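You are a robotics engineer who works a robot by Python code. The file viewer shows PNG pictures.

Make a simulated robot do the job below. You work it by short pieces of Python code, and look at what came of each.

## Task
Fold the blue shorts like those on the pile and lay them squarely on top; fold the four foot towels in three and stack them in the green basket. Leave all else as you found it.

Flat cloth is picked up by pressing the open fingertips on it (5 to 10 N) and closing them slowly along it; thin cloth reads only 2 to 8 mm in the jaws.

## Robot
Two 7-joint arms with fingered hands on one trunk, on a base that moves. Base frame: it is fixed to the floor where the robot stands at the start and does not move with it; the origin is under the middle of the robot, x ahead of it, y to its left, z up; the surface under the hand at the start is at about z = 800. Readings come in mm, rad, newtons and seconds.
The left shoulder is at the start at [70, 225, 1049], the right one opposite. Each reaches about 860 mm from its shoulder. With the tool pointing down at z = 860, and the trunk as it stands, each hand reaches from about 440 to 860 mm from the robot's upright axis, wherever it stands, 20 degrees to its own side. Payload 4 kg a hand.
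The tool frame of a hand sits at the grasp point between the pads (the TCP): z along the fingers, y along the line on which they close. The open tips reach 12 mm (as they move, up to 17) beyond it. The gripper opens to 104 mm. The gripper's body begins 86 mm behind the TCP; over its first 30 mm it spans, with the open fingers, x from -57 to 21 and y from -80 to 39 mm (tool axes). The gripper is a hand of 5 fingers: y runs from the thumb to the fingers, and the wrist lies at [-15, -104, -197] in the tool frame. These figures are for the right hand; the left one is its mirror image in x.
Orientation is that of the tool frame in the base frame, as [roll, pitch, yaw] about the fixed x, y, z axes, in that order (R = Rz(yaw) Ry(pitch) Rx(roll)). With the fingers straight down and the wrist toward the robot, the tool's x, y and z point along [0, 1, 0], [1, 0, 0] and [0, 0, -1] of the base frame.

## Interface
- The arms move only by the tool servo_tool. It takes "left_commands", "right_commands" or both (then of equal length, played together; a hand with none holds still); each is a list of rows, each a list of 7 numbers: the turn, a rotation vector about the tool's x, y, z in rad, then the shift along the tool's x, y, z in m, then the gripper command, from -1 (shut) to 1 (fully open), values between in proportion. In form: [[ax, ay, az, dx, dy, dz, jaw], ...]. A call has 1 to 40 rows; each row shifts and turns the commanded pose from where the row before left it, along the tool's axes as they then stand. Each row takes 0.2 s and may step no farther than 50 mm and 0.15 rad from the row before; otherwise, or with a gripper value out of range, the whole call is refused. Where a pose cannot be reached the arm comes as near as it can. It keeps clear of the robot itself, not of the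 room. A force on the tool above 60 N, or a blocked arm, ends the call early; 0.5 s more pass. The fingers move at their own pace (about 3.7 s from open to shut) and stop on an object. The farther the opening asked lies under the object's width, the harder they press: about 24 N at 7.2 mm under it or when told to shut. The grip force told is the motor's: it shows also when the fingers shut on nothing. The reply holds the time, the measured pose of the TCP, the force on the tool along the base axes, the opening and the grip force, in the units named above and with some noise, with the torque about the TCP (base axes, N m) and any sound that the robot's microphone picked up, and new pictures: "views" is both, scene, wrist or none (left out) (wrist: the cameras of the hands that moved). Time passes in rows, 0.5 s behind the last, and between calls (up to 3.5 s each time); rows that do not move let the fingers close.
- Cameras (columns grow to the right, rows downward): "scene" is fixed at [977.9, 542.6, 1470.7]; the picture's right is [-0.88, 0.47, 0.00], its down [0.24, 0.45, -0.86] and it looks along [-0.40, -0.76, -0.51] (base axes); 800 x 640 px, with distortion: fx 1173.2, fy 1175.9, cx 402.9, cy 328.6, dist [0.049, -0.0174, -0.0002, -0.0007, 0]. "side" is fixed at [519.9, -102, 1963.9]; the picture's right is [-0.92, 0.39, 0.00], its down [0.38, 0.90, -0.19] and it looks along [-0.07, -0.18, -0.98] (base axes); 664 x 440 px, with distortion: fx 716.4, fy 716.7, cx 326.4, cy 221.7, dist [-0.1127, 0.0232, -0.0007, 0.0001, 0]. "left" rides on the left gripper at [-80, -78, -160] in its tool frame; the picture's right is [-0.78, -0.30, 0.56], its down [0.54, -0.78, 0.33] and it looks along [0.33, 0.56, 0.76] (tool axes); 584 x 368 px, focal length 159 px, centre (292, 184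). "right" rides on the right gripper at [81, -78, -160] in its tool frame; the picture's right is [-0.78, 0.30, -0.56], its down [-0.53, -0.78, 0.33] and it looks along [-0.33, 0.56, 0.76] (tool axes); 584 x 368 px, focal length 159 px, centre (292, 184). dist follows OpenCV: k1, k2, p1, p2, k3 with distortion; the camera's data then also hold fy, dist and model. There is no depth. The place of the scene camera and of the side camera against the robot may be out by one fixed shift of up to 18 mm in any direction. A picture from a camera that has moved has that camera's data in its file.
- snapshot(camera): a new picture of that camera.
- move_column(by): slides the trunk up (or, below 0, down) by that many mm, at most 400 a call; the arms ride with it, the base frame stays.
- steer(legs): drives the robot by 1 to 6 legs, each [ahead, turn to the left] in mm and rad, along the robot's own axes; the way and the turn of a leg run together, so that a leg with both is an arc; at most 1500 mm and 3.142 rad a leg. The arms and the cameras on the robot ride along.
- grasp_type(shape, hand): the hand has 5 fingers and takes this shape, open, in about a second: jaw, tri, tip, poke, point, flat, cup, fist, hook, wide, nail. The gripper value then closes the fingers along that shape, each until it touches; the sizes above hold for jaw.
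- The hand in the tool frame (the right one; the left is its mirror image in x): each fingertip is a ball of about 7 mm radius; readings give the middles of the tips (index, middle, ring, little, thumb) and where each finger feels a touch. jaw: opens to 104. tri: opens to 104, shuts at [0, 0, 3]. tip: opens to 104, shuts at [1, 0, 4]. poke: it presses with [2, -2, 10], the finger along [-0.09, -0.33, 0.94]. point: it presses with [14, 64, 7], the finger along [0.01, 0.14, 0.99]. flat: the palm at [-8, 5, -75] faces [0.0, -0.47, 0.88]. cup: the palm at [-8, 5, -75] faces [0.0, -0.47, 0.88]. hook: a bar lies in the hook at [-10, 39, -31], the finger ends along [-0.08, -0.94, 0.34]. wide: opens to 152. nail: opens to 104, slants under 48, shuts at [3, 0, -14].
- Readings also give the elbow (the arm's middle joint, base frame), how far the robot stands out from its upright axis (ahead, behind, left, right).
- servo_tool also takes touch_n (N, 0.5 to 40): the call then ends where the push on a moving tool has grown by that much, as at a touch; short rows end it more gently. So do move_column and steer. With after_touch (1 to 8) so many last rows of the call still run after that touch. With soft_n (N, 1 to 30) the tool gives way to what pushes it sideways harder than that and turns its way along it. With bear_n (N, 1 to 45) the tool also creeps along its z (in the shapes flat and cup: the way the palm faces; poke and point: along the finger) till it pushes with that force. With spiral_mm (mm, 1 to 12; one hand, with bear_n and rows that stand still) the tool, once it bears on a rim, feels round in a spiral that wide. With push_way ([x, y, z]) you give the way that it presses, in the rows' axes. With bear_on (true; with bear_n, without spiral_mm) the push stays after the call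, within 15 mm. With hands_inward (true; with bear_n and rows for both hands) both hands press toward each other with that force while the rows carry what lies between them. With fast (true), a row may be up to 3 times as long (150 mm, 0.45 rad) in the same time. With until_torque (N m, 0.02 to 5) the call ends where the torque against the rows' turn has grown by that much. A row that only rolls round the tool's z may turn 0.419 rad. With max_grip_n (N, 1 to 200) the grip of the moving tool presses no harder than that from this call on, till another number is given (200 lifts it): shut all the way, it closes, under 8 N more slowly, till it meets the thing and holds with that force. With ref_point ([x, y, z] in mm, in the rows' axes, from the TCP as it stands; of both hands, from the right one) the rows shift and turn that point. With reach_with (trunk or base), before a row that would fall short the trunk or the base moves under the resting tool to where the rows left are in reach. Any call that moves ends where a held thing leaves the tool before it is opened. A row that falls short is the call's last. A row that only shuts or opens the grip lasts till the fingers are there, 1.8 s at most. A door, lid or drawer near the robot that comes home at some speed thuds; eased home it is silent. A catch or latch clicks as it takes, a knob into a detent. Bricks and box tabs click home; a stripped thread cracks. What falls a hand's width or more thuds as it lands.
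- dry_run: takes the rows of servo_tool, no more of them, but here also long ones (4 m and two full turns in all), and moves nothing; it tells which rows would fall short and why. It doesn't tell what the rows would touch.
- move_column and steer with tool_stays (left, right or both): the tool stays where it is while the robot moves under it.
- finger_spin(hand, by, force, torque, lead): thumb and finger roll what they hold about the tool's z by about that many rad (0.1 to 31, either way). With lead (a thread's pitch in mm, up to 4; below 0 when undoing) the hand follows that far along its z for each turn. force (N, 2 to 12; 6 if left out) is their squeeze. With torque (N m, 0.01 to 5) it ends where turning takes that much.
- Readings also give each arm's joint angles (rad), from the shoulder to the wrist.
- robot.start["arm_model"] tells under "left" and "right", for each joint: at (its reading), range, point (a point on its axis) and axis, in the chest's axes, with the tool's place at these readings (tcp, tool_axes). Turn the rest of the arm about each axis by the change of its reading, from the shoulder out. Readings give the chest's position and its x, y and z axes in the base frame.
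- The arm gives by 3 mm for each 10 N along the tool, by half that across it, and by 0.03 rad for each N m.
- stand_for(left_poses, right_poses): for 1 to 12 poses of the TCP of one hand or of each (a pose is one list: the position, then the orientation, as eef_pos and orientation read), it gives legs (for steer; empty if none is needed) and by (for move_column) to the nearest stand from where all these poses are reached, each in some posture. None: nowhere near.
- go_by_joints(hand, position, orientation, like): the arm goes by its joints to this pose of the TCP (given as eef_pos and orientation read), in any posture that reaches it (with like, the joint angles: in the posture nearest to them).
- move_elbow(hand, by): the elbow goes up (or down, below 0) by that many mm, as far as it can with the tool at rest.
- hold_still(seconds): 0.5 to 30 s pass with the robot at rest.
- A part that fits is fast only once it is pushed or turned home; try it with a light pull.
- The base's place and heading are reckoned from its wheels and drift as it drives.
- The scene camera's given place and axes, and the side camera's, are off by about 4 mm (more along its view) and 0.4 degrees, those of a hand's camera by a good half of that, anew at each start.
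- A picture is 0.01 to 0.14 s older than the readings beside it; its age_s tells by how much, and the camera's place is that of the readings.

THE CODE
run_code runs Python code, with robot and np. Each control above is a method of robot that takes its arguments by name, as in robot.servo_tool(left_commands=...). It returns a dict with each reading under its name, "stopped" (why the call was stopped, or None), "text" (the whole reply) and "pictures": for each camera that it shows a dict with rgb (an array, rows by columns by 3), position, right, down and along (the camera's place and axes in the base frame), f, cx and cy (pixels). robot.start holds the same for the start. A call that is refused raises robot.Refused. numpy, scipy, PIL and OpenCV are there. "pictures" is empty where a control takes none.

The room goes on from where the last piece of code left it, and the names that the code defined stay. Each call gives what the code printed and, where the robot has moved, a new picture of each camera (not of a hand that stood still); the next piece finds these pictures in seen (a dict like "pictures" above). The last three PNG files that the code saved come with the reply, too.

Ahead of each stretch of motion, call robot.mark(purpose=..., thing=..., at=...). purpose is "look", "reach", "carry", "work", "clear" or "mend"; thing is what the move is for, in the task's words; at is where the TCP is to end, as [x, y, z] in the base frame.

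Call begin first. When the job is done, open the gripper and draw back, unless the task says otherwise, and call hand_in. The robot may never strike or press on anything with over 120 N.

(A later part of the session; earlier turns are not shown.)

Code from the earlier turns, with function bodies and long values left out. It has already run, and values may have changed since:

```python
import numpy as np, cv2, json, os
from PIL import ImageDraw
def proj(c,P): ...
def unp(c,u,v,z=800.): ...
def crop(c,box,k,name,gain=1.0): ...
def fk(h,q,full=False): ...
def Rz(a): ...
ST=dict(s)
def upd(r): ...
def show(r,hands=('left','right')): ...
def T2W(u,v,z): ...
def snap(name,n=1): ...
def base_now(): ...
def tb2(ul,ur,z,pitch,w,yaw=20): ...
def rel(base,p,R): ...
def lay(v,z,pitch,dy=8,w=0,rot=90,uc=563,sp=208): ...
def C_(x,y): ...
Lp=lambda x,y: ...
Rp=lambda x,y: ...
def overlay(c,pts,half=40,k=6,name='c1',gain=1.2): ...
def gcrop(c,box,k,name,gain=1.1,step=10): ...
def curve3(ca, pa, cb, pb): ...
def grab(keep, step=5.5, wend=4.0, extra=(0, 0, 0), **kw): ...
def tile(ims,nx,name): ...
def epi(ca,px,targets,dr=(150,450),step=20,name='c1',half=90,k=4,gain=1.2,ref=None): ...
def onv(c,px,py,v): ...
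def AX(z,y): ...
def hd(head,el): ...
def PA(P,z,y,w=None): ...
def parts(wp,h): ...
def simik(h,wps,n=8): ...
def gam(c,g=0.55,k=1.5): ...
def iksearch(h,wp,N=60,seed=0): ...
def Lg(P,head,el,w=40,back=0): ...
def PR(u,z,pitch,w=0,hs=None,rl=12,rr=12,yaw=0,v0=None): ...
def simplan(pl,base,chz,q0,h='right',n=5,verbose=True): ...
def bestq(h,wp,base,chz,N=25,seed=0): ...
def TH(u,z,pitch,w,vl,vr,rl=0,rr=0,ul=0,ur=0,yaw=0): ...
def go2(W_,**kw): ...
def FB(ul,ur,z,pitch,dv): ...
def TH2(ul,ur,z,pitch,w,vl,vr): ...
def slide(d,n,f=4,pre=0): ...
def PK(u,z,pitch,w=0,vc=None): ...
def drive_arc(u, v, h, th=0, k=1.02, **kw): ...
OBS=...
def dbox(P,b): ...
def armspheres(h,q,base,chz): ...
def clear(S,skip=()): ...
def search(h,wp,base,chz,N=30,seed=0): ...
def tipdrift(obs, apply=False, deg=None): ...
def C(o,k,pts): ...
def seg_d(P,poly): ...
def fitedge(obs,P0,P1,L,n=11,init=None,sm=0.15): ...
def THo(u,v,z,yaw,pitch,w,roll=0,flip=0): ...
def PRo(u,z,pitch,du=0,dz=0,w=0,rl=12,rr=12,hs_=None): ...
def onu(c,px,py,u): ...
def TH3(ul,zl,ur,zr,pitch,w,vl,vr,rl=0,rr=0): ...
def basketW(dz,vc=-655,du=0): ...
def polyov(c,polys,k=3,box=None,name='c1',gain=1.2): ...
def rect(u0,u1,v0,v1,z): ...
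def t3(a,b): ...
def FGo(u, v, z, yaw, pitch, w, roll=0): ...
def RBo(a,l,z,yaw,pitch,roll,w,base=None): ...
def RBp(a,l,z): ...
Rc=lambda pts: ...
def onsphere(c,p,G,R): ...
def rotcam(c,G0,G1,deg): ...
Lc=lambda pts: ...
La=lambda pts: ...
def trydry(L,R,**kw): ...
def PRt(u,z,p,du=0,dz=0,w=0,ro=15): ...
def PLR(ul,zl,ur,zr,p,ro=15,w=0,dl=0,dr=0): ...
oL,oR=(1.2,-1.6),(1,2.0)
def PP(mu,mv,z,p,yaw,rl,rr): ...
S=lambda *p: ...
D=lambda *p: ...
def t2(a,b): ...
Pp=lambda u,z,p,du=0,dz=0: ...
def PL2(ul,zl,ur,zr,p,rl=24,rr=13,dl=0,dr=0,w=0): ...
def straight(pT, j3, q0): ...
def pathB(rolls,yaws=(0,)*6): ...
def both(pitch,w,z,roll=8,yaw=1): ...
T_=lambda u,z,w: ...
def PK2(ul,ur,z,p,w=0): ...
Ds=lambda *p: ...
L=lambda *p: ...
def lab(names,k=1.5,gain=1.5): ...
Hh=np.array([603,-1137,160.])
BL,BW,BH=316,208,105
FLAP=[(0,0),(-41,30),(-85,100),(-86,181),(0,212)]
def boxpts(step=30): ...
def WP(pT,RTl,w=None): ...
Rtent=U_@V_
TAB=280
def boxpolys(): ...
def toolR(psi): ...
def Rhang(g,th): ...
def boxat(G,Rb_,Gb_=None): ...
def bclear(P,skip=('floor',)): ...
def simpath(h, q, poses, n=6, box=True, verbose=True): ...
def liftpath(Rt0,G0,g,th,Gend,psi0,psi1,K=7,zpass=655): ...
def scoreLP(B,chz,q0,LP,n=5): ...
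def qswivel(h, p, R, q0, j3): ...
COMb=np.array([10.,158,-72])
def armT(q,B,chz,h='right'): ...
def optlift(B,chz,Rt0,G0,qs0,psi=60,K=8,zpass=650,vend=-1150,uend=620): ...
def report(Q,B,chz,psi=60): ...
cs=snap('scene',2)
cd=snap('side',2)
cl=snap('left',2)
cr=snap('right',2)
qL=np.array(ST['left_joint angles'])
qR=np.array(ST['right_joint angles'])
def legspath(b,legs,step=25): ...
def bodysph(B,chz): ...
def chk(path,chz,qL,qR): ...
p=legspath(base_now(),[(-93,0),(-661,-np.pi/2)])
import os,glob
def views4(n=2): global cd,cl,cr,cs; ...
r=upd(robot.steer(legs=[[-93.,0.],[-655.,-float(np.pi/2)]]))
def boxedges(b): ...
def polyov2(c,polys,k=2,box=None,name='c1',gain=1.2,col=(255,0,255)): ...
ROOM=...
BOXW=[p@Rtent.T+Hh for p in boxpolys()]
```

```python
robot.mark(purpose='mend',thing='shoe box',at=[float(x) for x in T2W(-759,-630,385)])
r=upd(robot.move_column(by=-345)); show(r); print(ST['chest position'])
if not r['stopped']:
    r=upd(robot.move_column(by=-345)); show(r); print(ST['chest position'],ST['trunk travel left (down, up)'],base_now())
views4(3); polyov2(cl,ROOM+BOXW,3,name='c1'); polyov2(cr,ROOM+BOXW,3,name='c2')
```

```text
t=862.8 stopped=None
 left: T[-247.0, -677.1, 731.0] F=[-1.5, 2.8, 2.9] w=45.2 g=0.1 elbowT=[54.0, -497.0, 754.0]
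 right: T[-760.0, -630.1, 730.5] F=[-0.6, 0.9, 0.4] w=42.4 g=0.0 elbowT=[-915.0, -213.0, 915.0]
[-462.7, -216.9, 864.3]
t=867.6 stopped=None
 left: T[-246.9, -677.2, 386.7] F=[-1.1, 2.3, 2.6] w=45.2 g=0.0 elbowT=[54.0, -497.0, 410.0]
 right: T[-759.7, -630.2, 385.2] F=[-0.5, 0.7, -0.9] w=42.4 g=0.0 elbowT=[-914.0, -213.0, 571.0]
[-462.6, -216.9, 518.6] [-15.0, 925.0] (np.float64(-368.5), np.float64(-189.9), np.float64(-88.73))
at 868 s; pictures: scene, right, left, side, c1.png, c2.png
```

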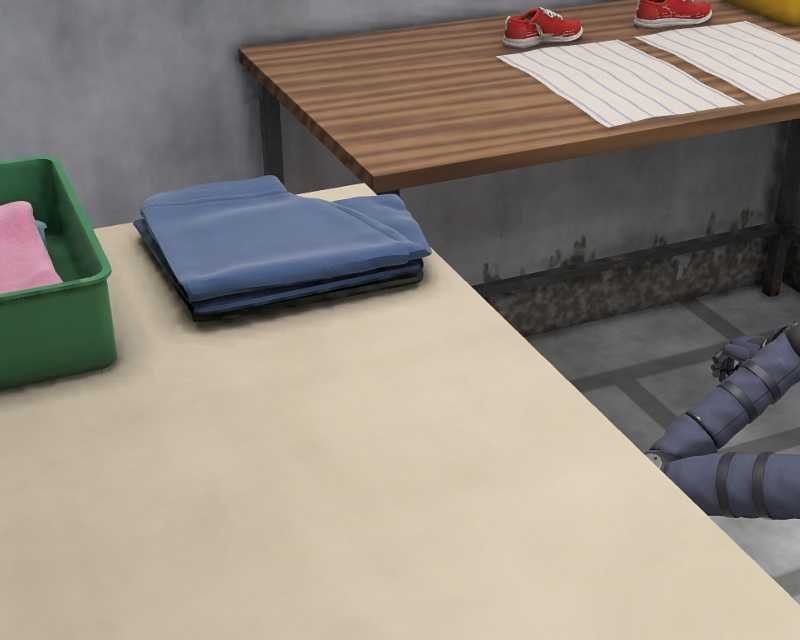

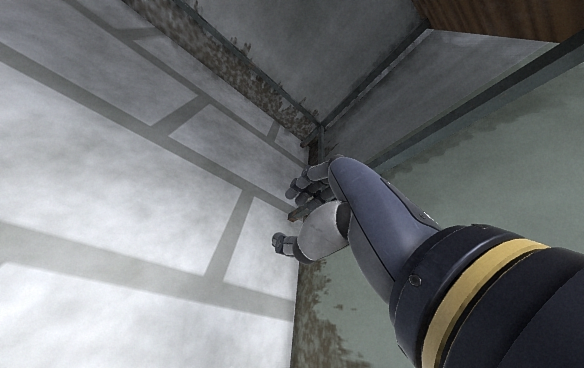

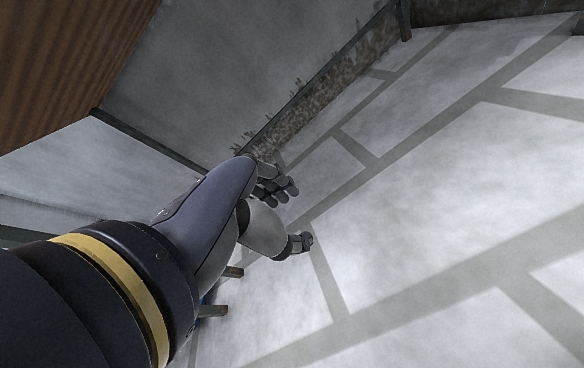

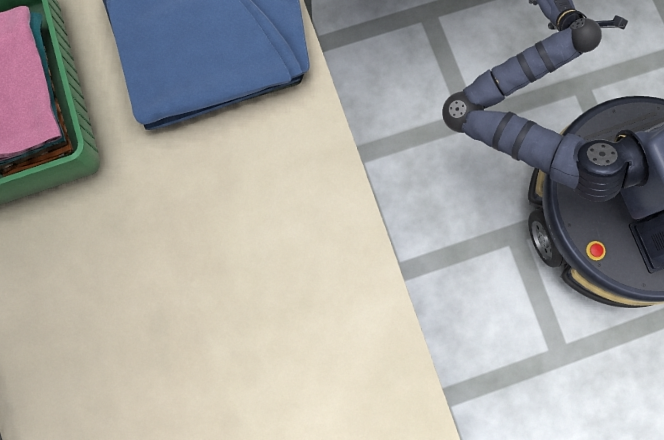

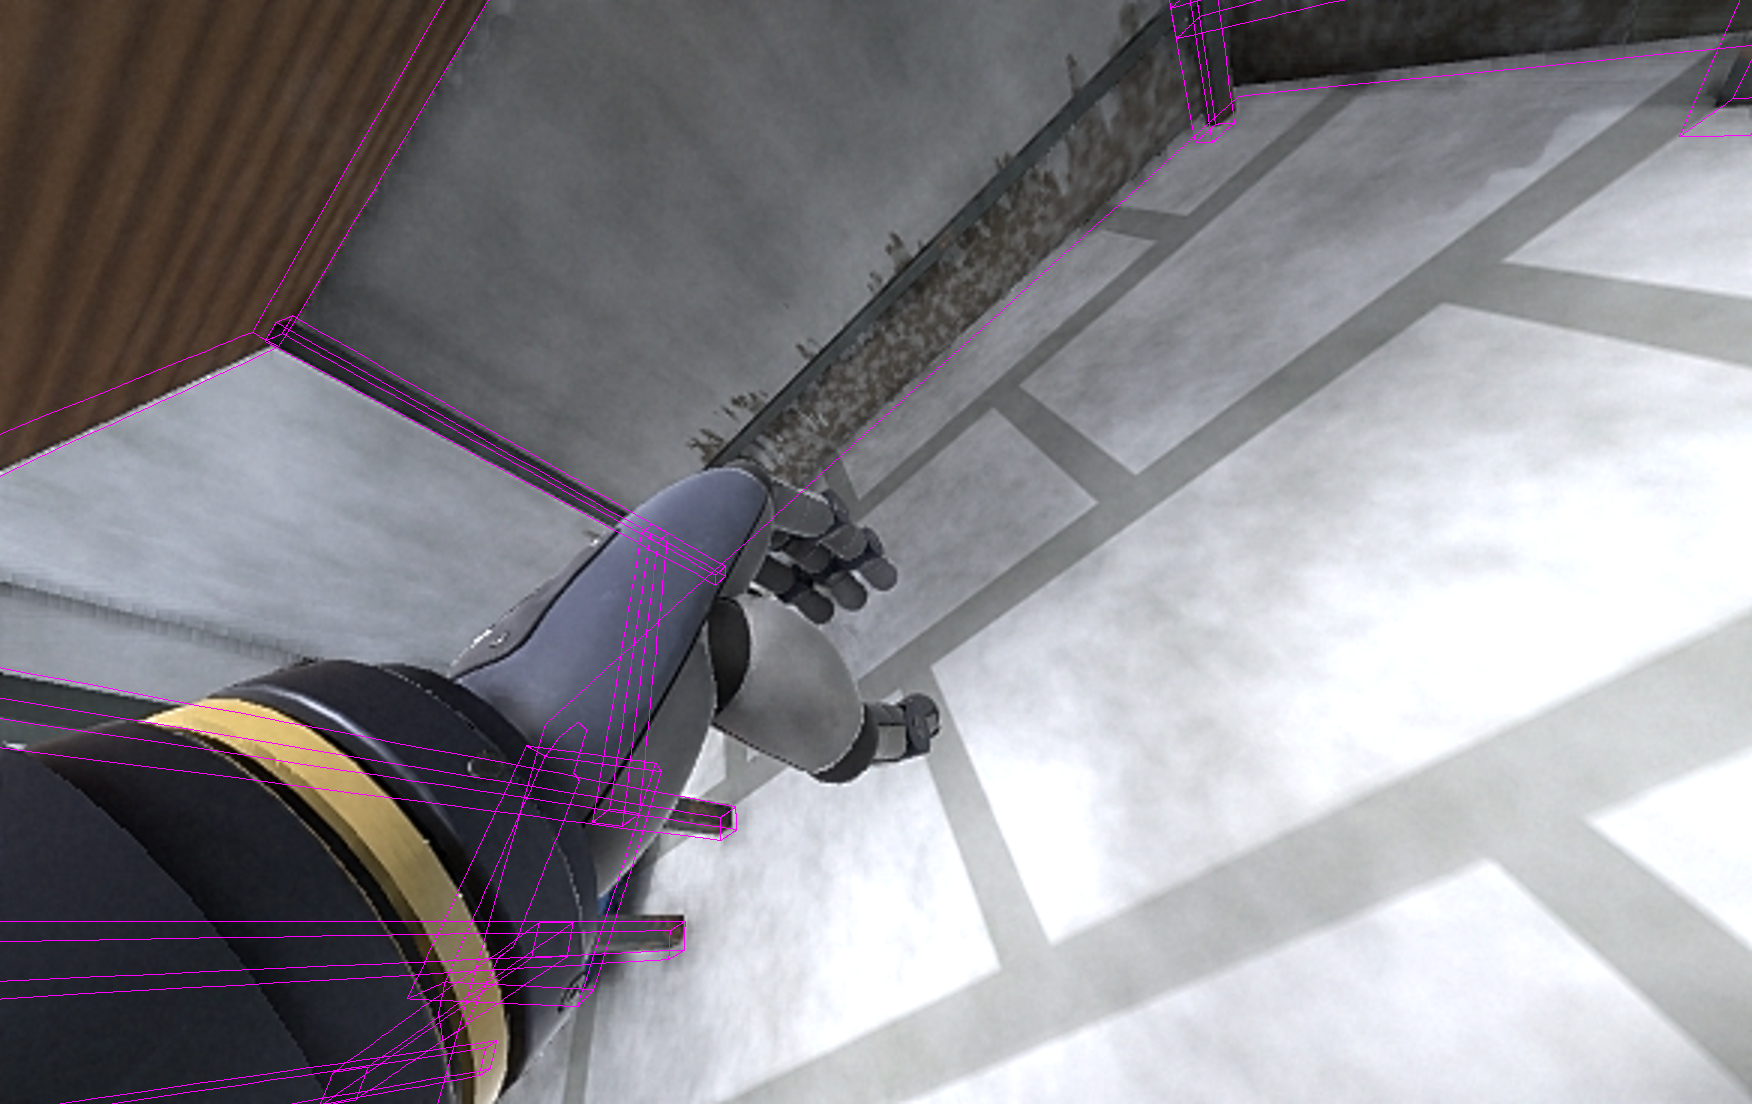

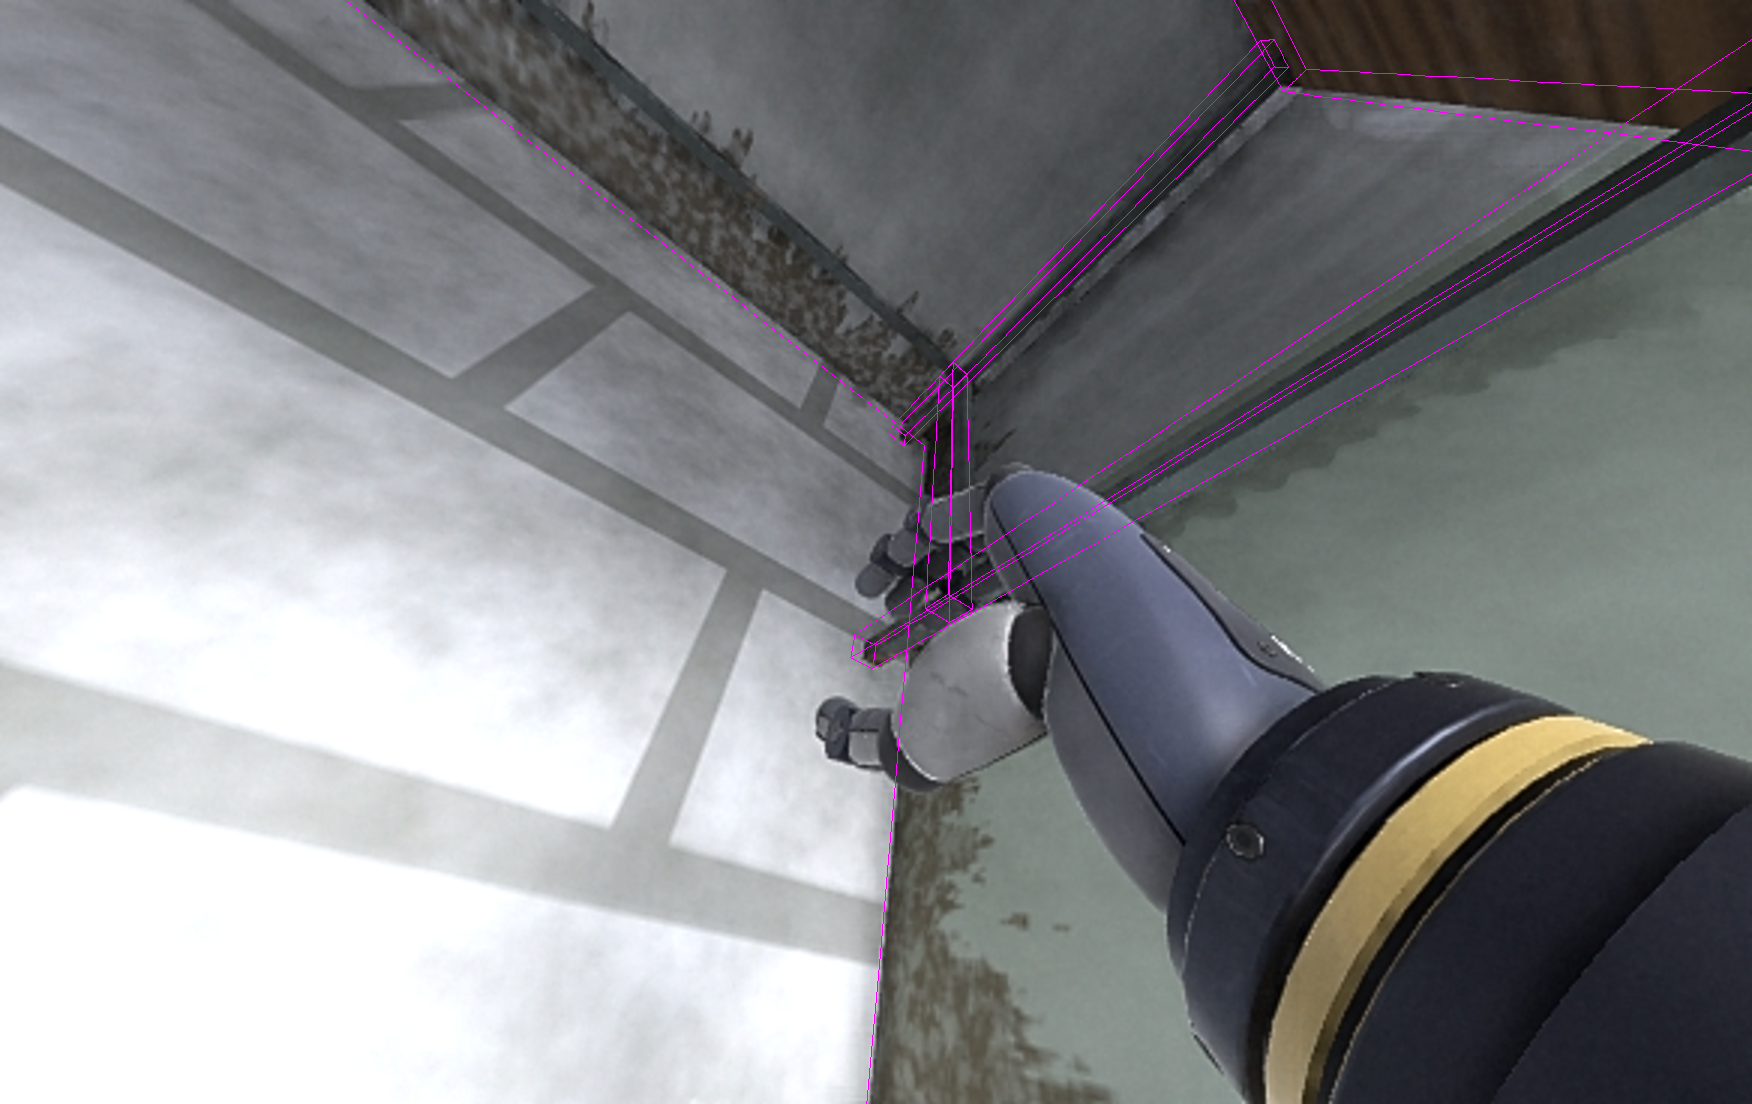

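```python
qL=np.array(ST['left_joint angles']); qR=np.array(ST['right_joint angles'])
def armpts(h,q=None,B=None,chz=None):
    B=B or base_now(); chz=chz or ST['chest position'][2]; q=np.array(ST[h+'_joint angles']) if q is None else q
    Rb=Rz(np.radians(B[2])); p,R,pts,ax=fk(h,q,True); return np.array([Rb@x+[B[0],B[1],chz] for x in list(pts)+[p]])
A=armpts('left'); print(A.round()); print(proj(cd,A[[1,3,5]]).round(1),proj(cs,A[[1,3,5,7]]).round(1))
B=base_now(); circ=[(B[0]+270*np.cos(a),B[1]+270*np.sin(a),150) for a in np.linspace(0,2*np.pi,40)]
polyov2(cd,[A[[1,3,5,7]],circ],4,(400,0,664,320),'c1')
OBS['sideFL2']=((-1035,-995),(-920,-880),(0,772)); OBS['sideRL2']=((-1035,-995),(-1500,-1460),(0,772)); OBS['sideRail2']=((-1035,-995),(-1500,-885),(160,200))
for dh,R_ in ((0,100),(0,60),(-1.3,130),(-1.3,100)):
    h=B[2]+dh; a=-np.radians(h); d=(B[1]+700-R_*(1-np.cos(a)))/np.sin(a)
    legs=[(0,np.radians(dh)),(d,0),(R_*a,a)]; p=legspath(B,legs); print(np.round(legs,2).tolist(),np.round(p[-1]),chk(p,519,qL,qR))
```

```text
[[-212. -256.  519.]
 [-142. -255.  519.]
 [ -79. -323.  484.]
 [  54. -498.  410.]
 [ -31. -524.  457.]
 [-216. -537.  559.]
 [-220. -578.  522.]
 [-247. -677.  387.]]
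[[593.6 171.1]
 [458.9 112.3]
 [580.1  36.1]] [[899.9 486.7]
 [654.4 483.2]
 [804.4 344.2]
 [745.5 388.5]]
[[0.0, 0.0], [412.42, 0.0], [154.86, 1.55]] [-259. -700.   -0.] [(63, ('B', 'sideTop'), (-259, -700, 0)), (69, ('L', 'sideFL'), (-312, -685, -32)), (77, ('R', 'sideFL2'), (-354, -633, -71)), (102, ('R', 'wallB'), (-368, -190, -89))]
[[0.0, 0.0], [451.54, 0.0], [92.92, 1.55]] [-299. -700.   -0.] [(63, ('B', 'sideTop'), (-299, -700, 0)), (67, ('R', 'sideFL2'), (-356, -658, -73)), (82, ('L', 'sideFL'), (-330, -691, -32)), (102, ('R', 'wallB'), (-368, -190, -89))]
[[0.0, -0.02], [380.03, 0.0], [204.27, 1.57]] [-239. -700.    0.] [(63, ('B', 'sideTop'), (-239, -700, 0)), (68, ('L', 'sideFL'), (-311, -678, -34)), (78, ('R', 'sideFL2'), (-361, -615, -70)), (101, ('R', 'wallB'), (-368, -190, -90)), (129, ('L', 'mainFR'), (-284, -692, -20))]
[[0.0, -0.02], [410.05, 0.0], [157.13, 1.57]] [-269. -700.    0.] [(63, ('B', 'sideTop'), (-269, -700, 0)), (68, ('R', 'sideFL2'), (-363, -635, -70)), (78, ('L', 'sideFL'), (-321, -685, -32)), (101, ('R', 'wallB'), (-368, -190, -90))]
at 868 s; pictures: c1.png
```

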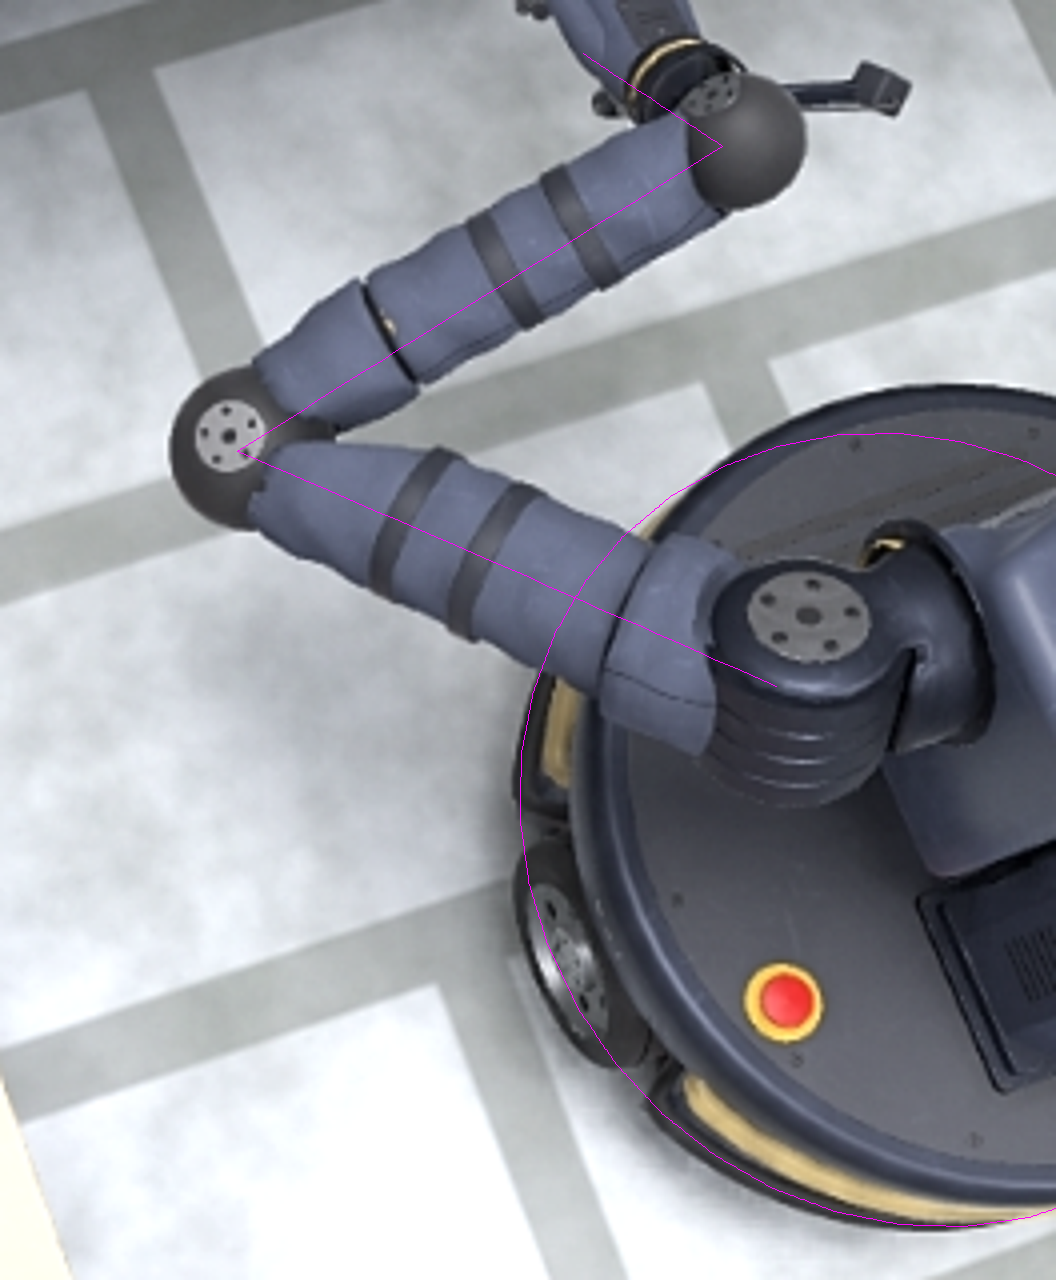

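```python
robot.mark(purpose='mend',thing='shoe box',at=[float(x) for x in T2W(170,-1100,385)])
r=upd(robot.steer(legs=[[410.,0.],[155.,1.55]])); print(base_now()); show(r); print(ST['stands out'],ST['chest position'])
views4(3); polyov2(cl,ROOM+BOXW,3,name='c1'); polyov2(cr,ROOM+BOXW,3,name='c2')
```

```text
(np.float64(-257.2), np.float64(-689.2), np.float64(3.88))
t=873.9 stopped=None
 left: T[224.3, -545.8, 385.3] F=[-0.8, -0.4, 0.8] w=45.2 g=0.0 elbowT=[30.0, -252.0, 409.0]
 right: T[199.7, -1059.8, 384.3] F=[-0.8, 0.0, -0.6] w=42.4 g=0.1 elbowT=[-210.0, -1233.0, 571.0]
[550.0, 270.0, 490.0, 620.0] [-353.4, -716.6, 518.7]
at 874 s; pictures: scene, right, left, side, c1.png, c2.png
```

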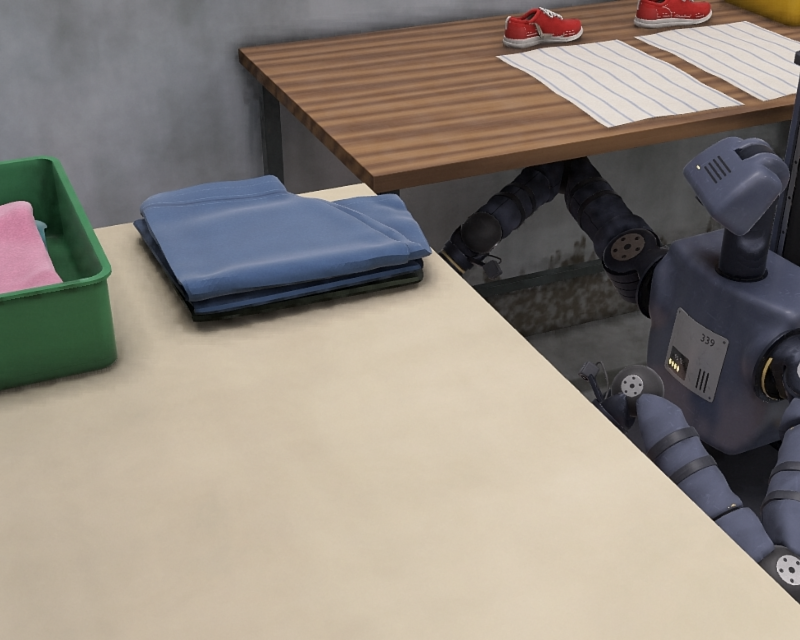

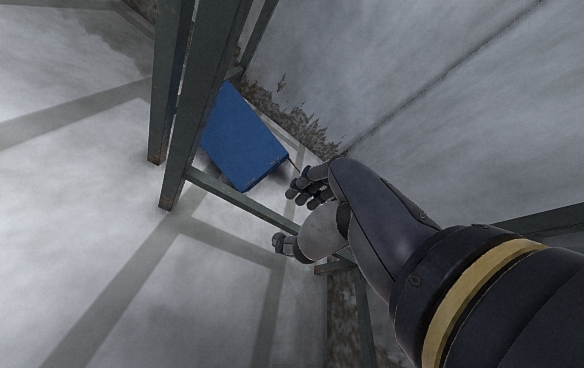

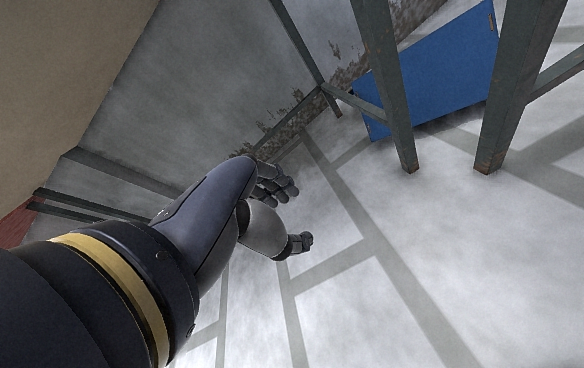

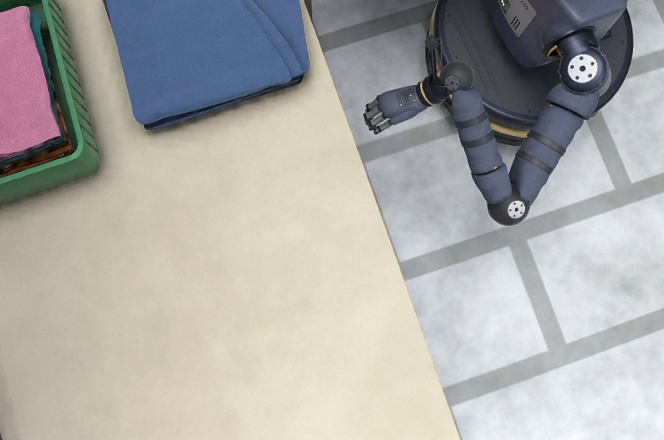

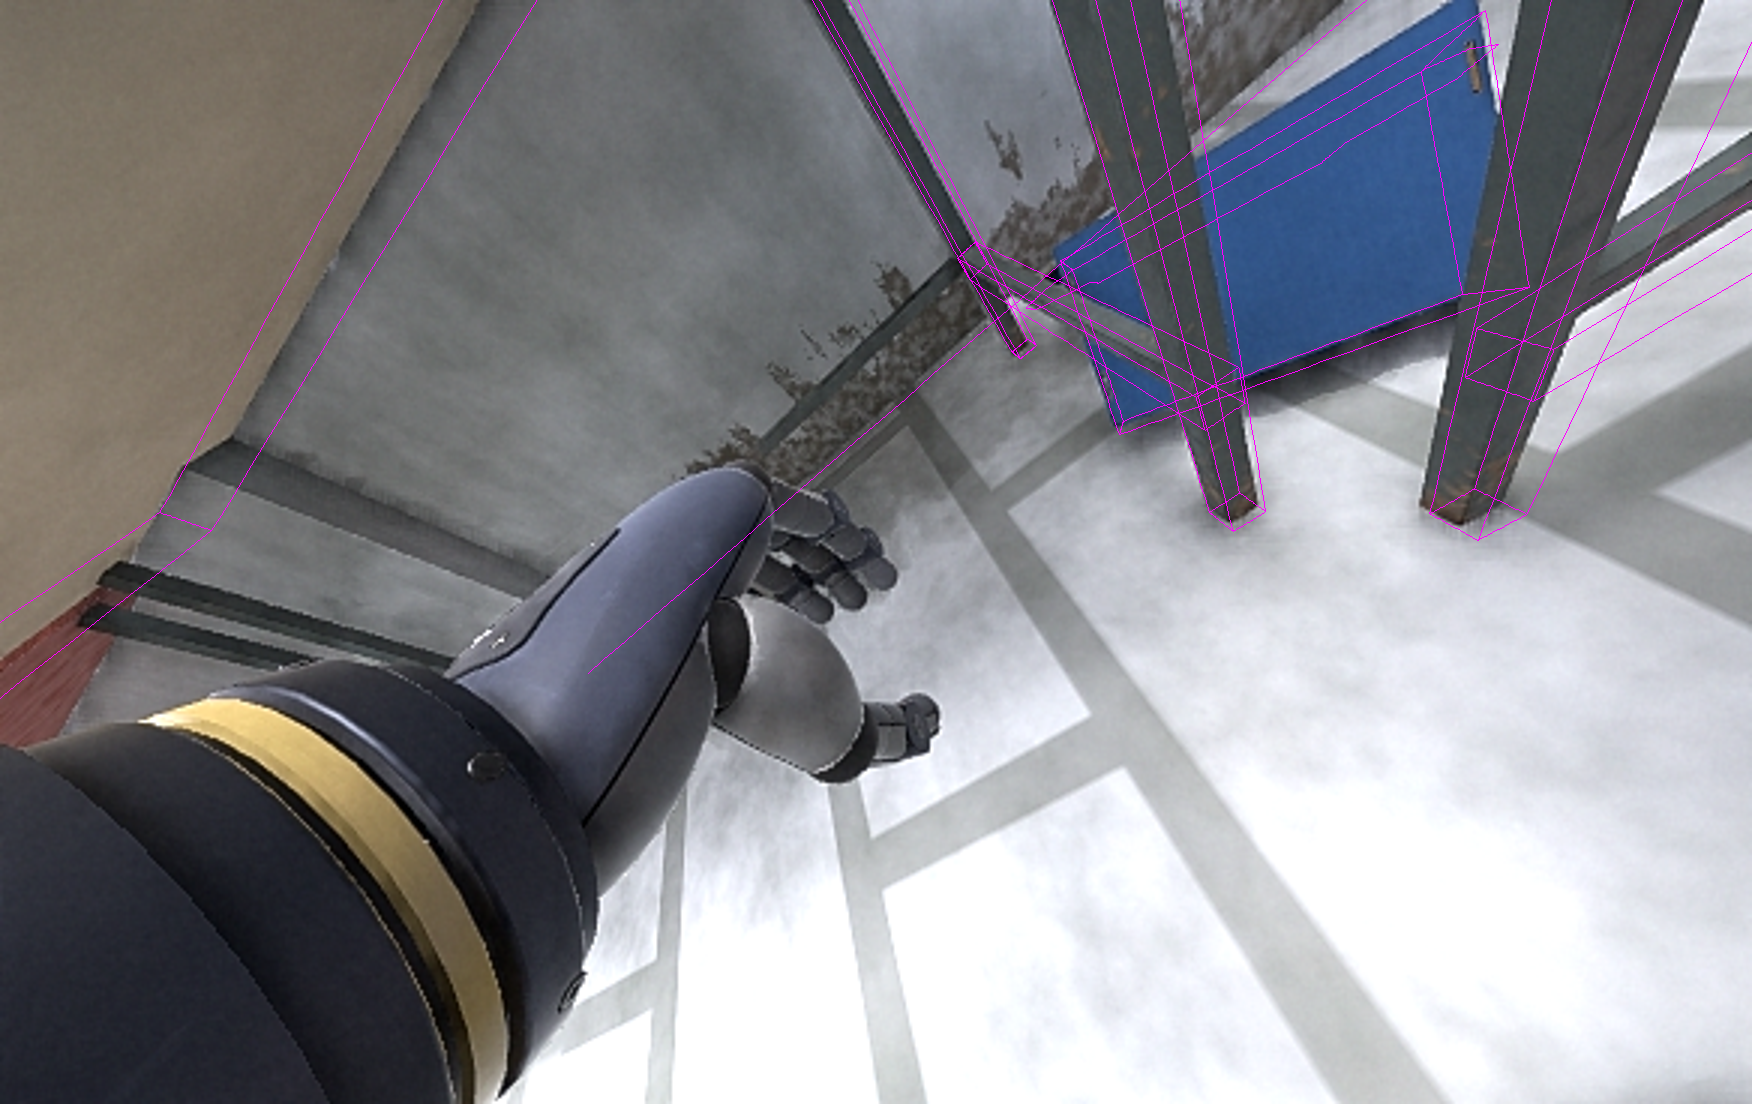

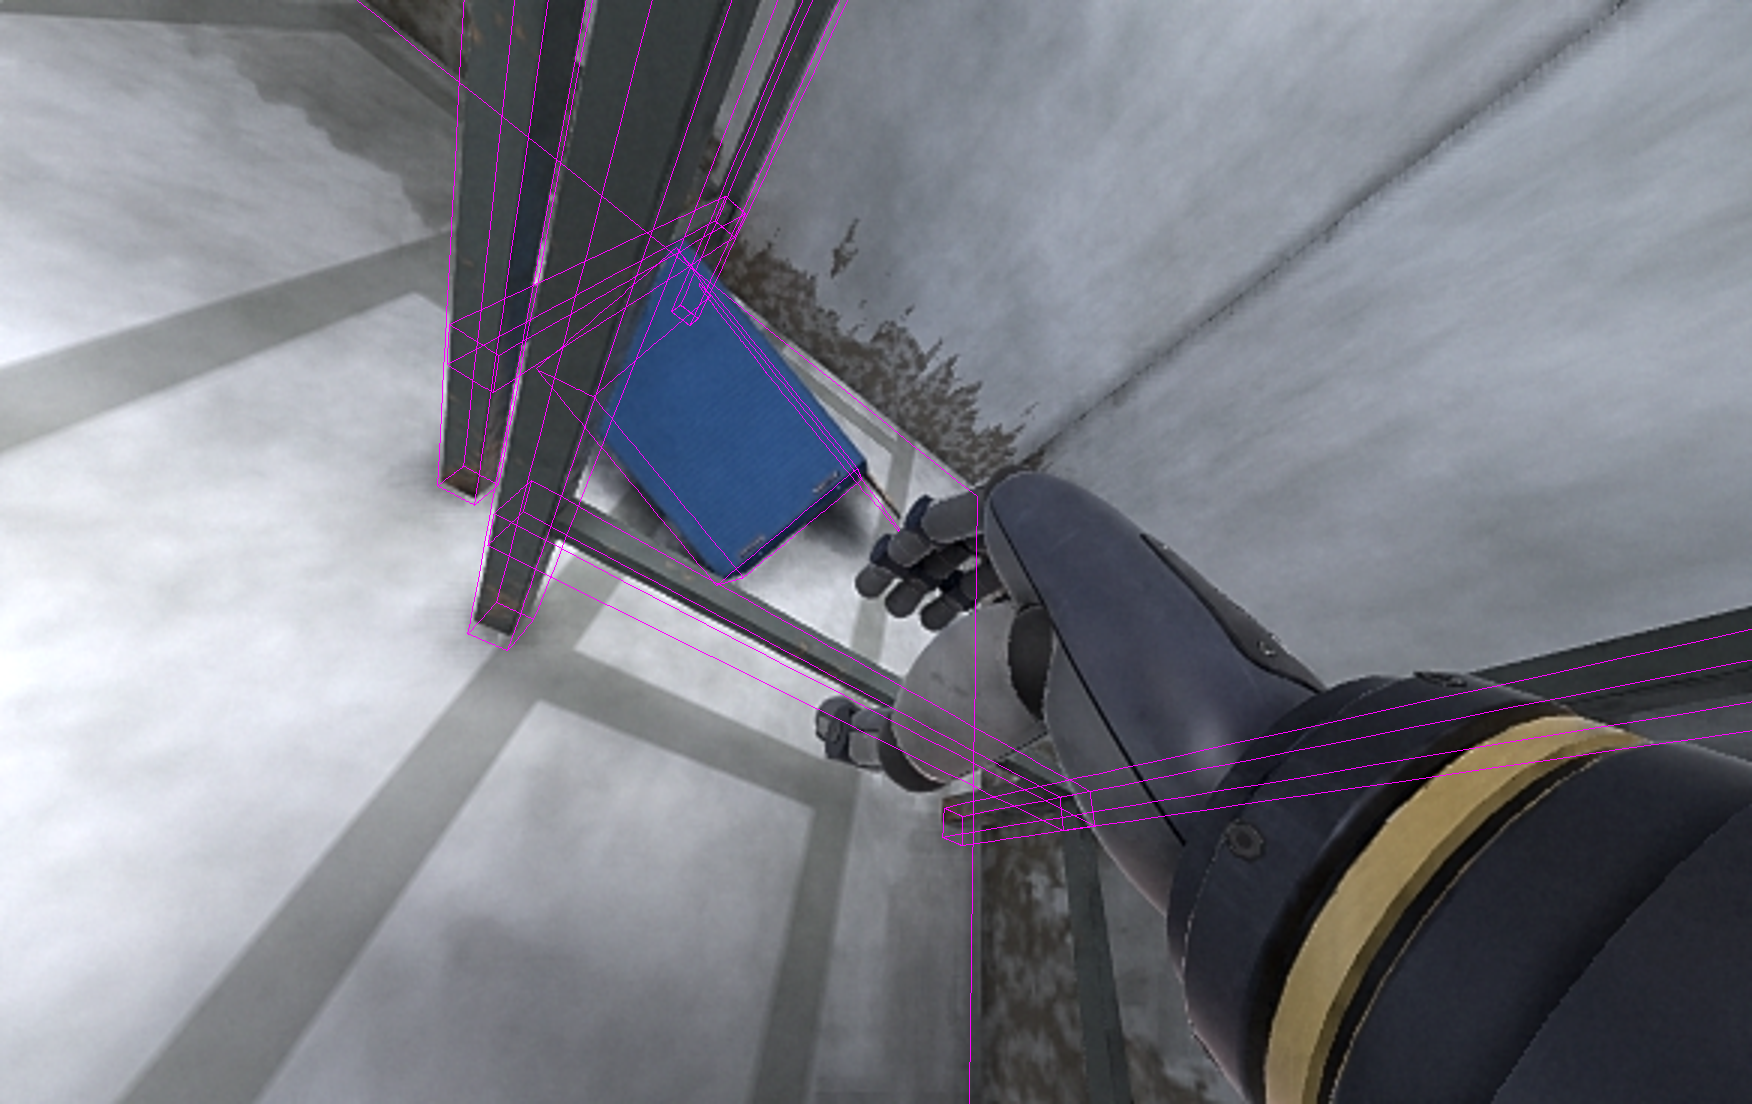

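```python
views4(6); clA,crA=cl,cr
gcrop(cl,(335,0,535,185),8,'c1'); gcrop(cr,(135,65,335,225),8,'c2')
```

```text
at 874 s; pictures: c1.png, c2.png
```

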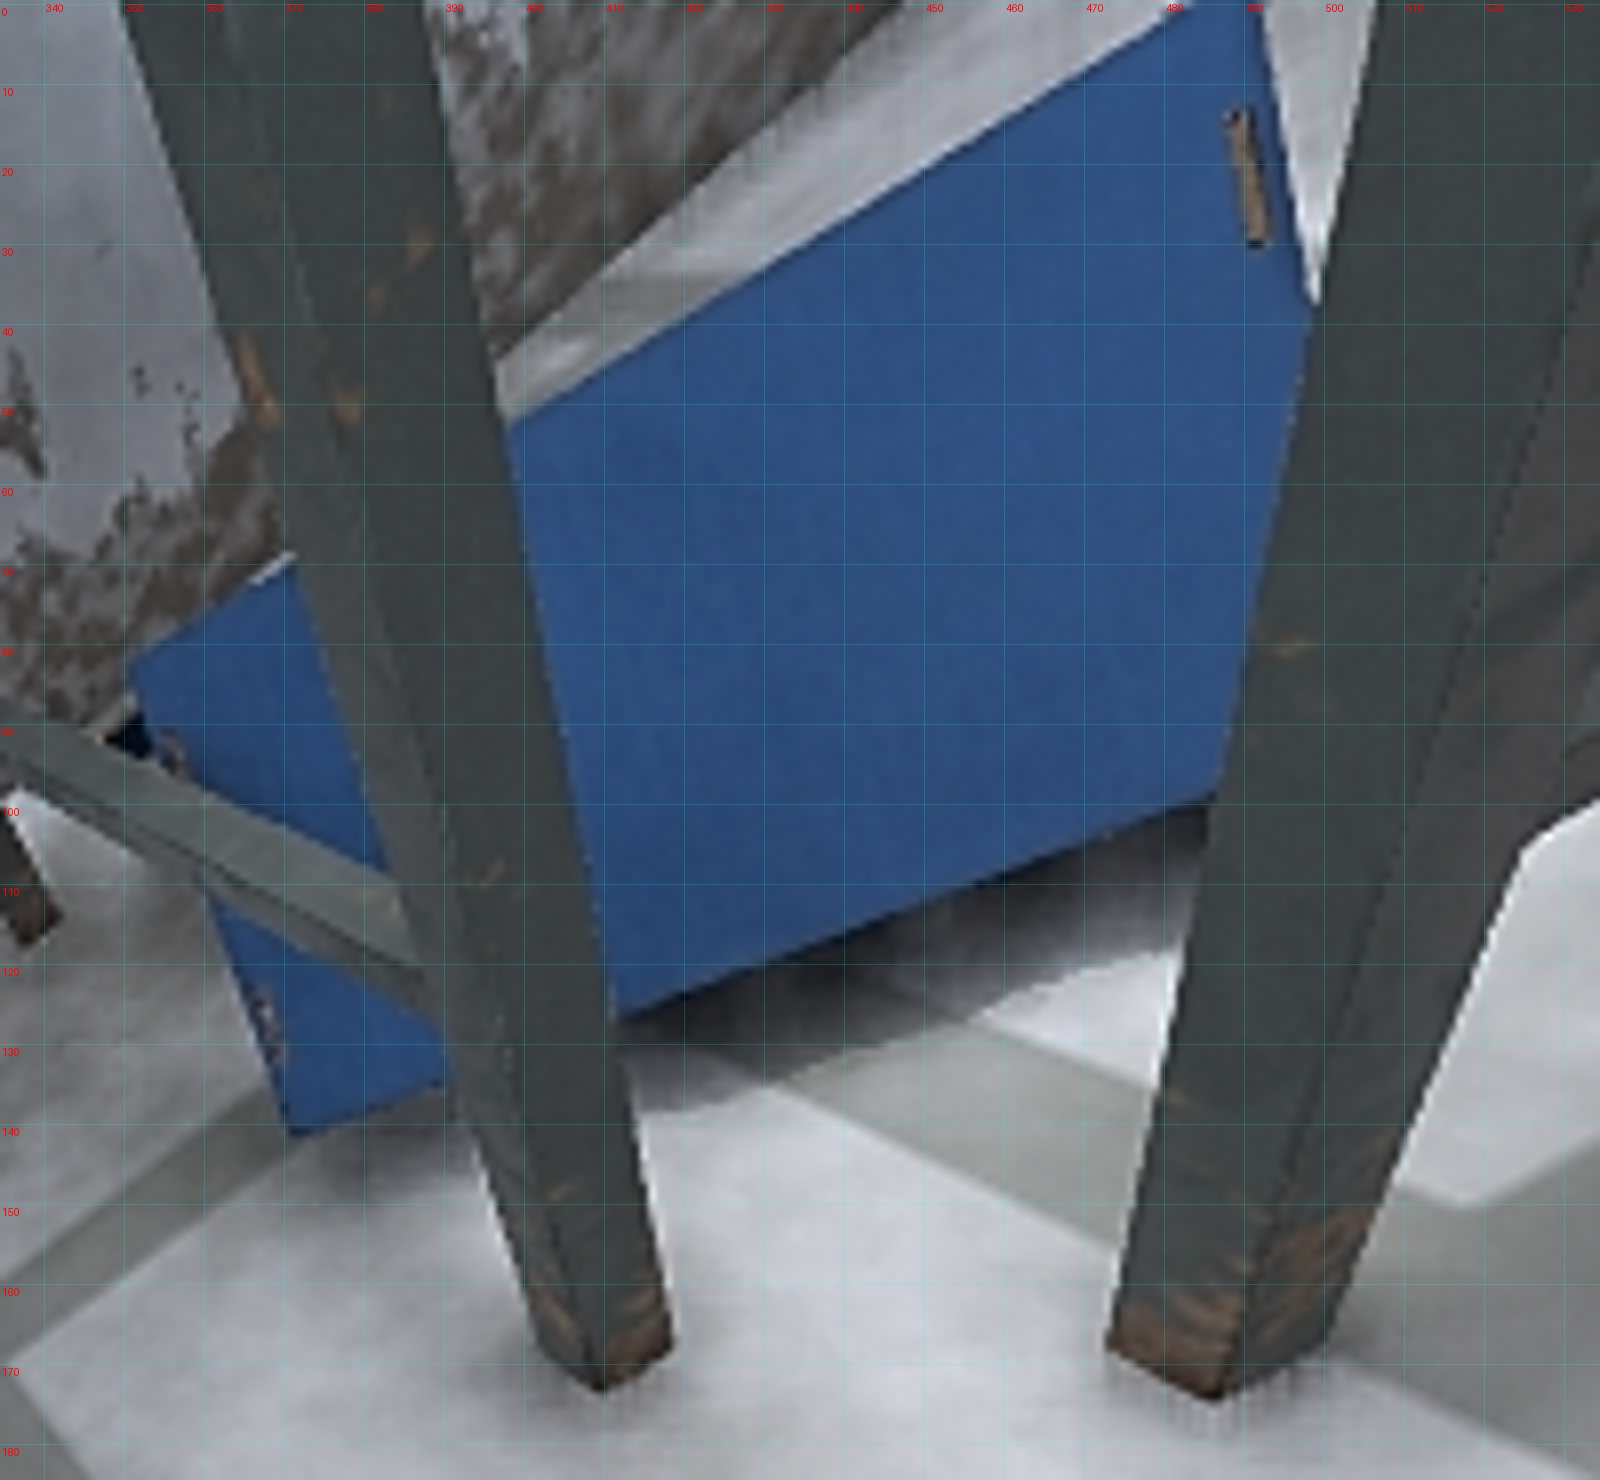

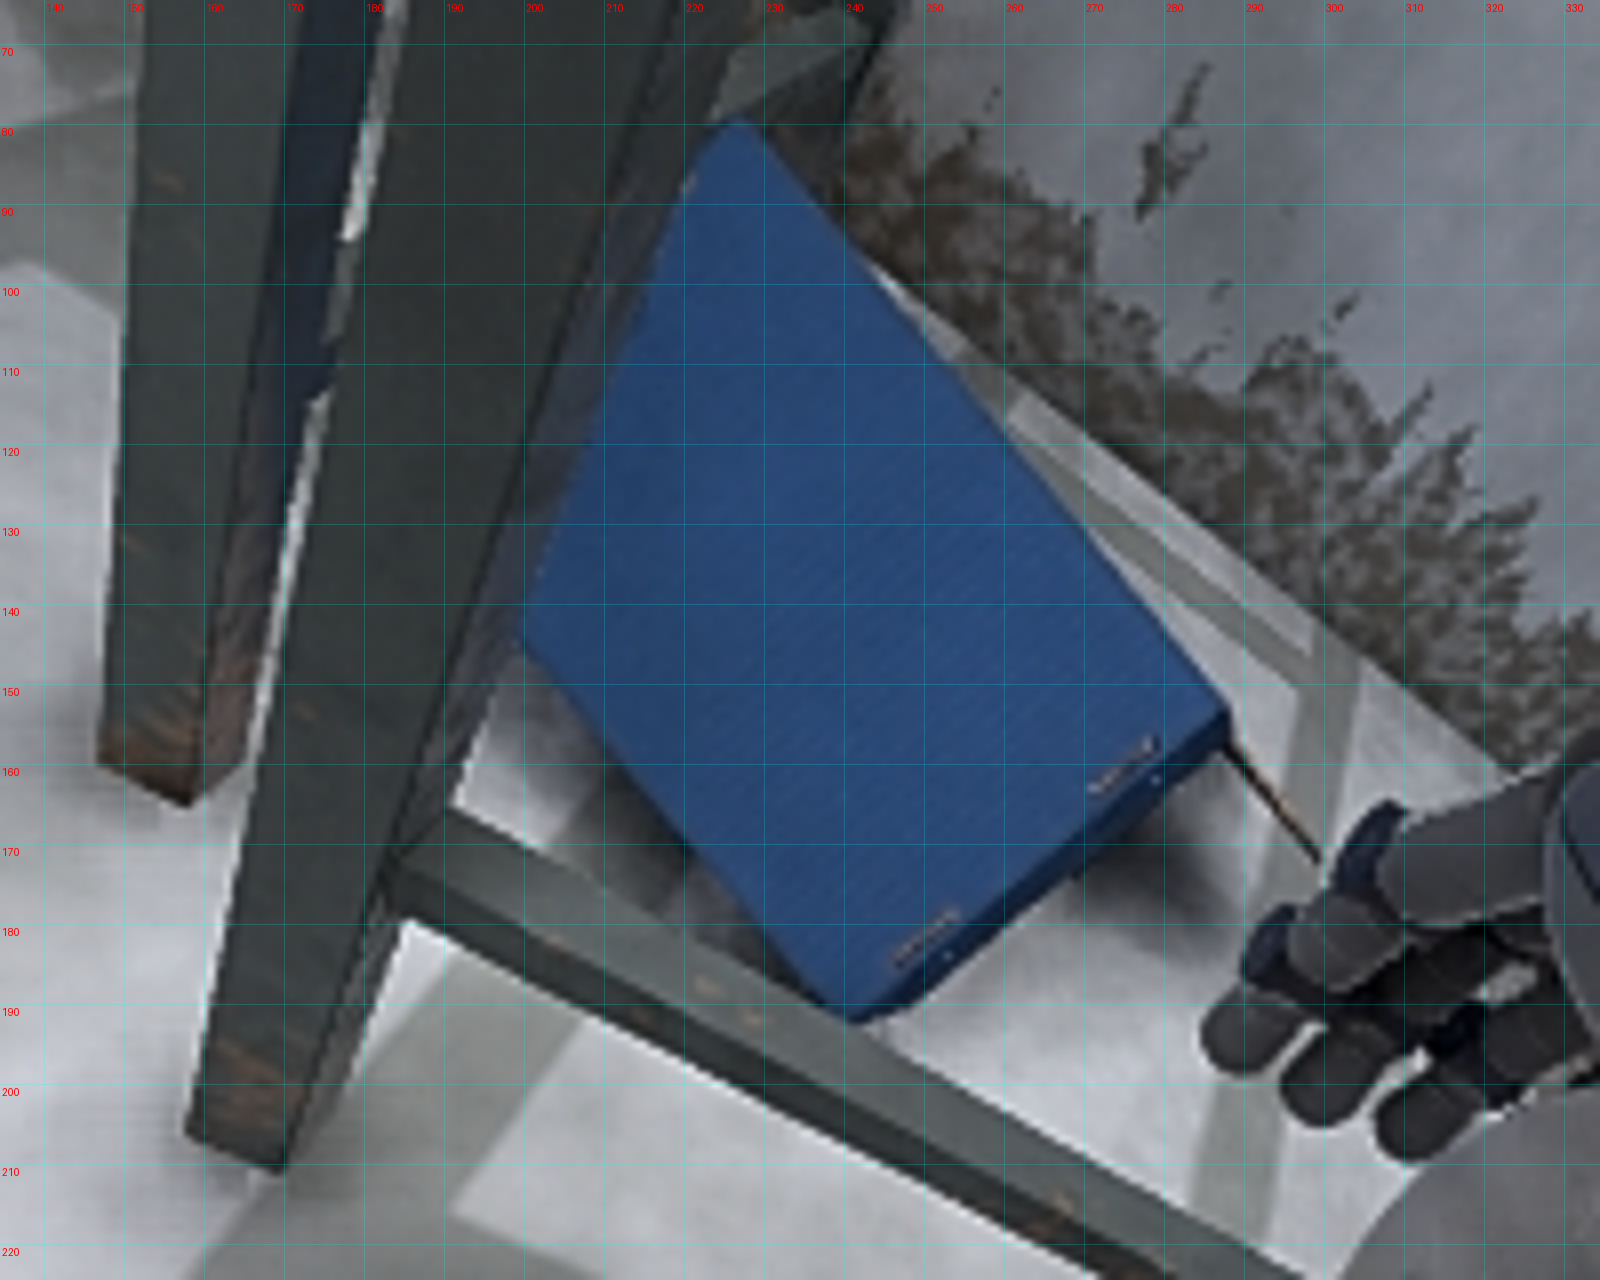

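```python
def t3b(a,b): return t3(np.array(a)-oL,np.array(b)-oR)
for nm,a,b in (('mainFR a',(409.7,173.3),(147,160)),('mainFR b',(418.5,168),(158,165.3)),('sideFL a',(486.5,174.5),(158,206)),('sideFL b',(500.5,167),(169.5,211)),('top near',(491.3,-4.1),(288,153)),('top far',(350.5,82.3),(227,78.5)),('slot1',(489,14),(278.3,157.5)),('slot2',(492,30),(271,163.3))):
    print(nm,t3(a,b),t3b(a,b))
print(np.round(unp(cl,*(np.array((371,141.5))-oL),0)), np.round(unp(cl,371,141.5,0)))
print(Rtent.round(3),Hh,BL,BW,BH,TAB,FLAP,COMb)
print((np.array([(-BH,0,0),(-BH,BL,0),(-BH,0,-BW),(-BH,BL,-BW),(0,0,0),(0,0,-BW),(TAB,8,0)])@Rtent.T+Hh).round())
```

```text
mainFR a ([400.9, -776.9, 9.2], 0.6) ([401.7, -771.6, 9.3], 0.2)
mainFR b ([402.9, -805.2, 6.7], 0.4) ([403.4, -799.9, 7.3], 0.4)
sideFL a ([292.3, -881.6, 10.1], 0.5) ([292.6, -876.9, 11.7], 0.5)
sideFL b ([292.1, -911.0, 10.7], 0.5) ([292.3, -906.1, 12.6], 0.6)
top near ([537.6, -1103.8, 233.4], 1.0) ([533.6, -1095.8, 237.4], 0.1)
top far ([669.2, -815.5, 236.1], 0.4) ([669.8, -810.2, 236.6], 0.2)
slot1 ([519.5, -1085.5, 209.6], 1.5) ([516.1, -1077.9, 213.5], 0.6)
slot2 ([501.1, -1076.6, 183.8], 0.8) ([498.1, -1069.2, 187.9], 0.1)
[ 619. -776.    0.] [ 622. -784.    0.]
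[[ 0.722  0.43   0.542]
 [-0.344  0.903 -0.258]
 [-0.6   -0.     0.8  ]] [  603. -1137.   160.] 316 208 105 280 [(0, 0), (-41, 30), (-85, 100), (-86, 181), (0, 212)] [ 10. 158. -72.]
[[  527. -1101.   223.]
 [  663.  -816.   223.]
 [  414. -1047.    57.]
 [  550.  -762.    57.]
 [  603. -1137.   160.]
 [  490. -1083.    -6.]
 [  809. -1226.    -8.]]
at 874 s; pictures: none, as the robot has not moved
```

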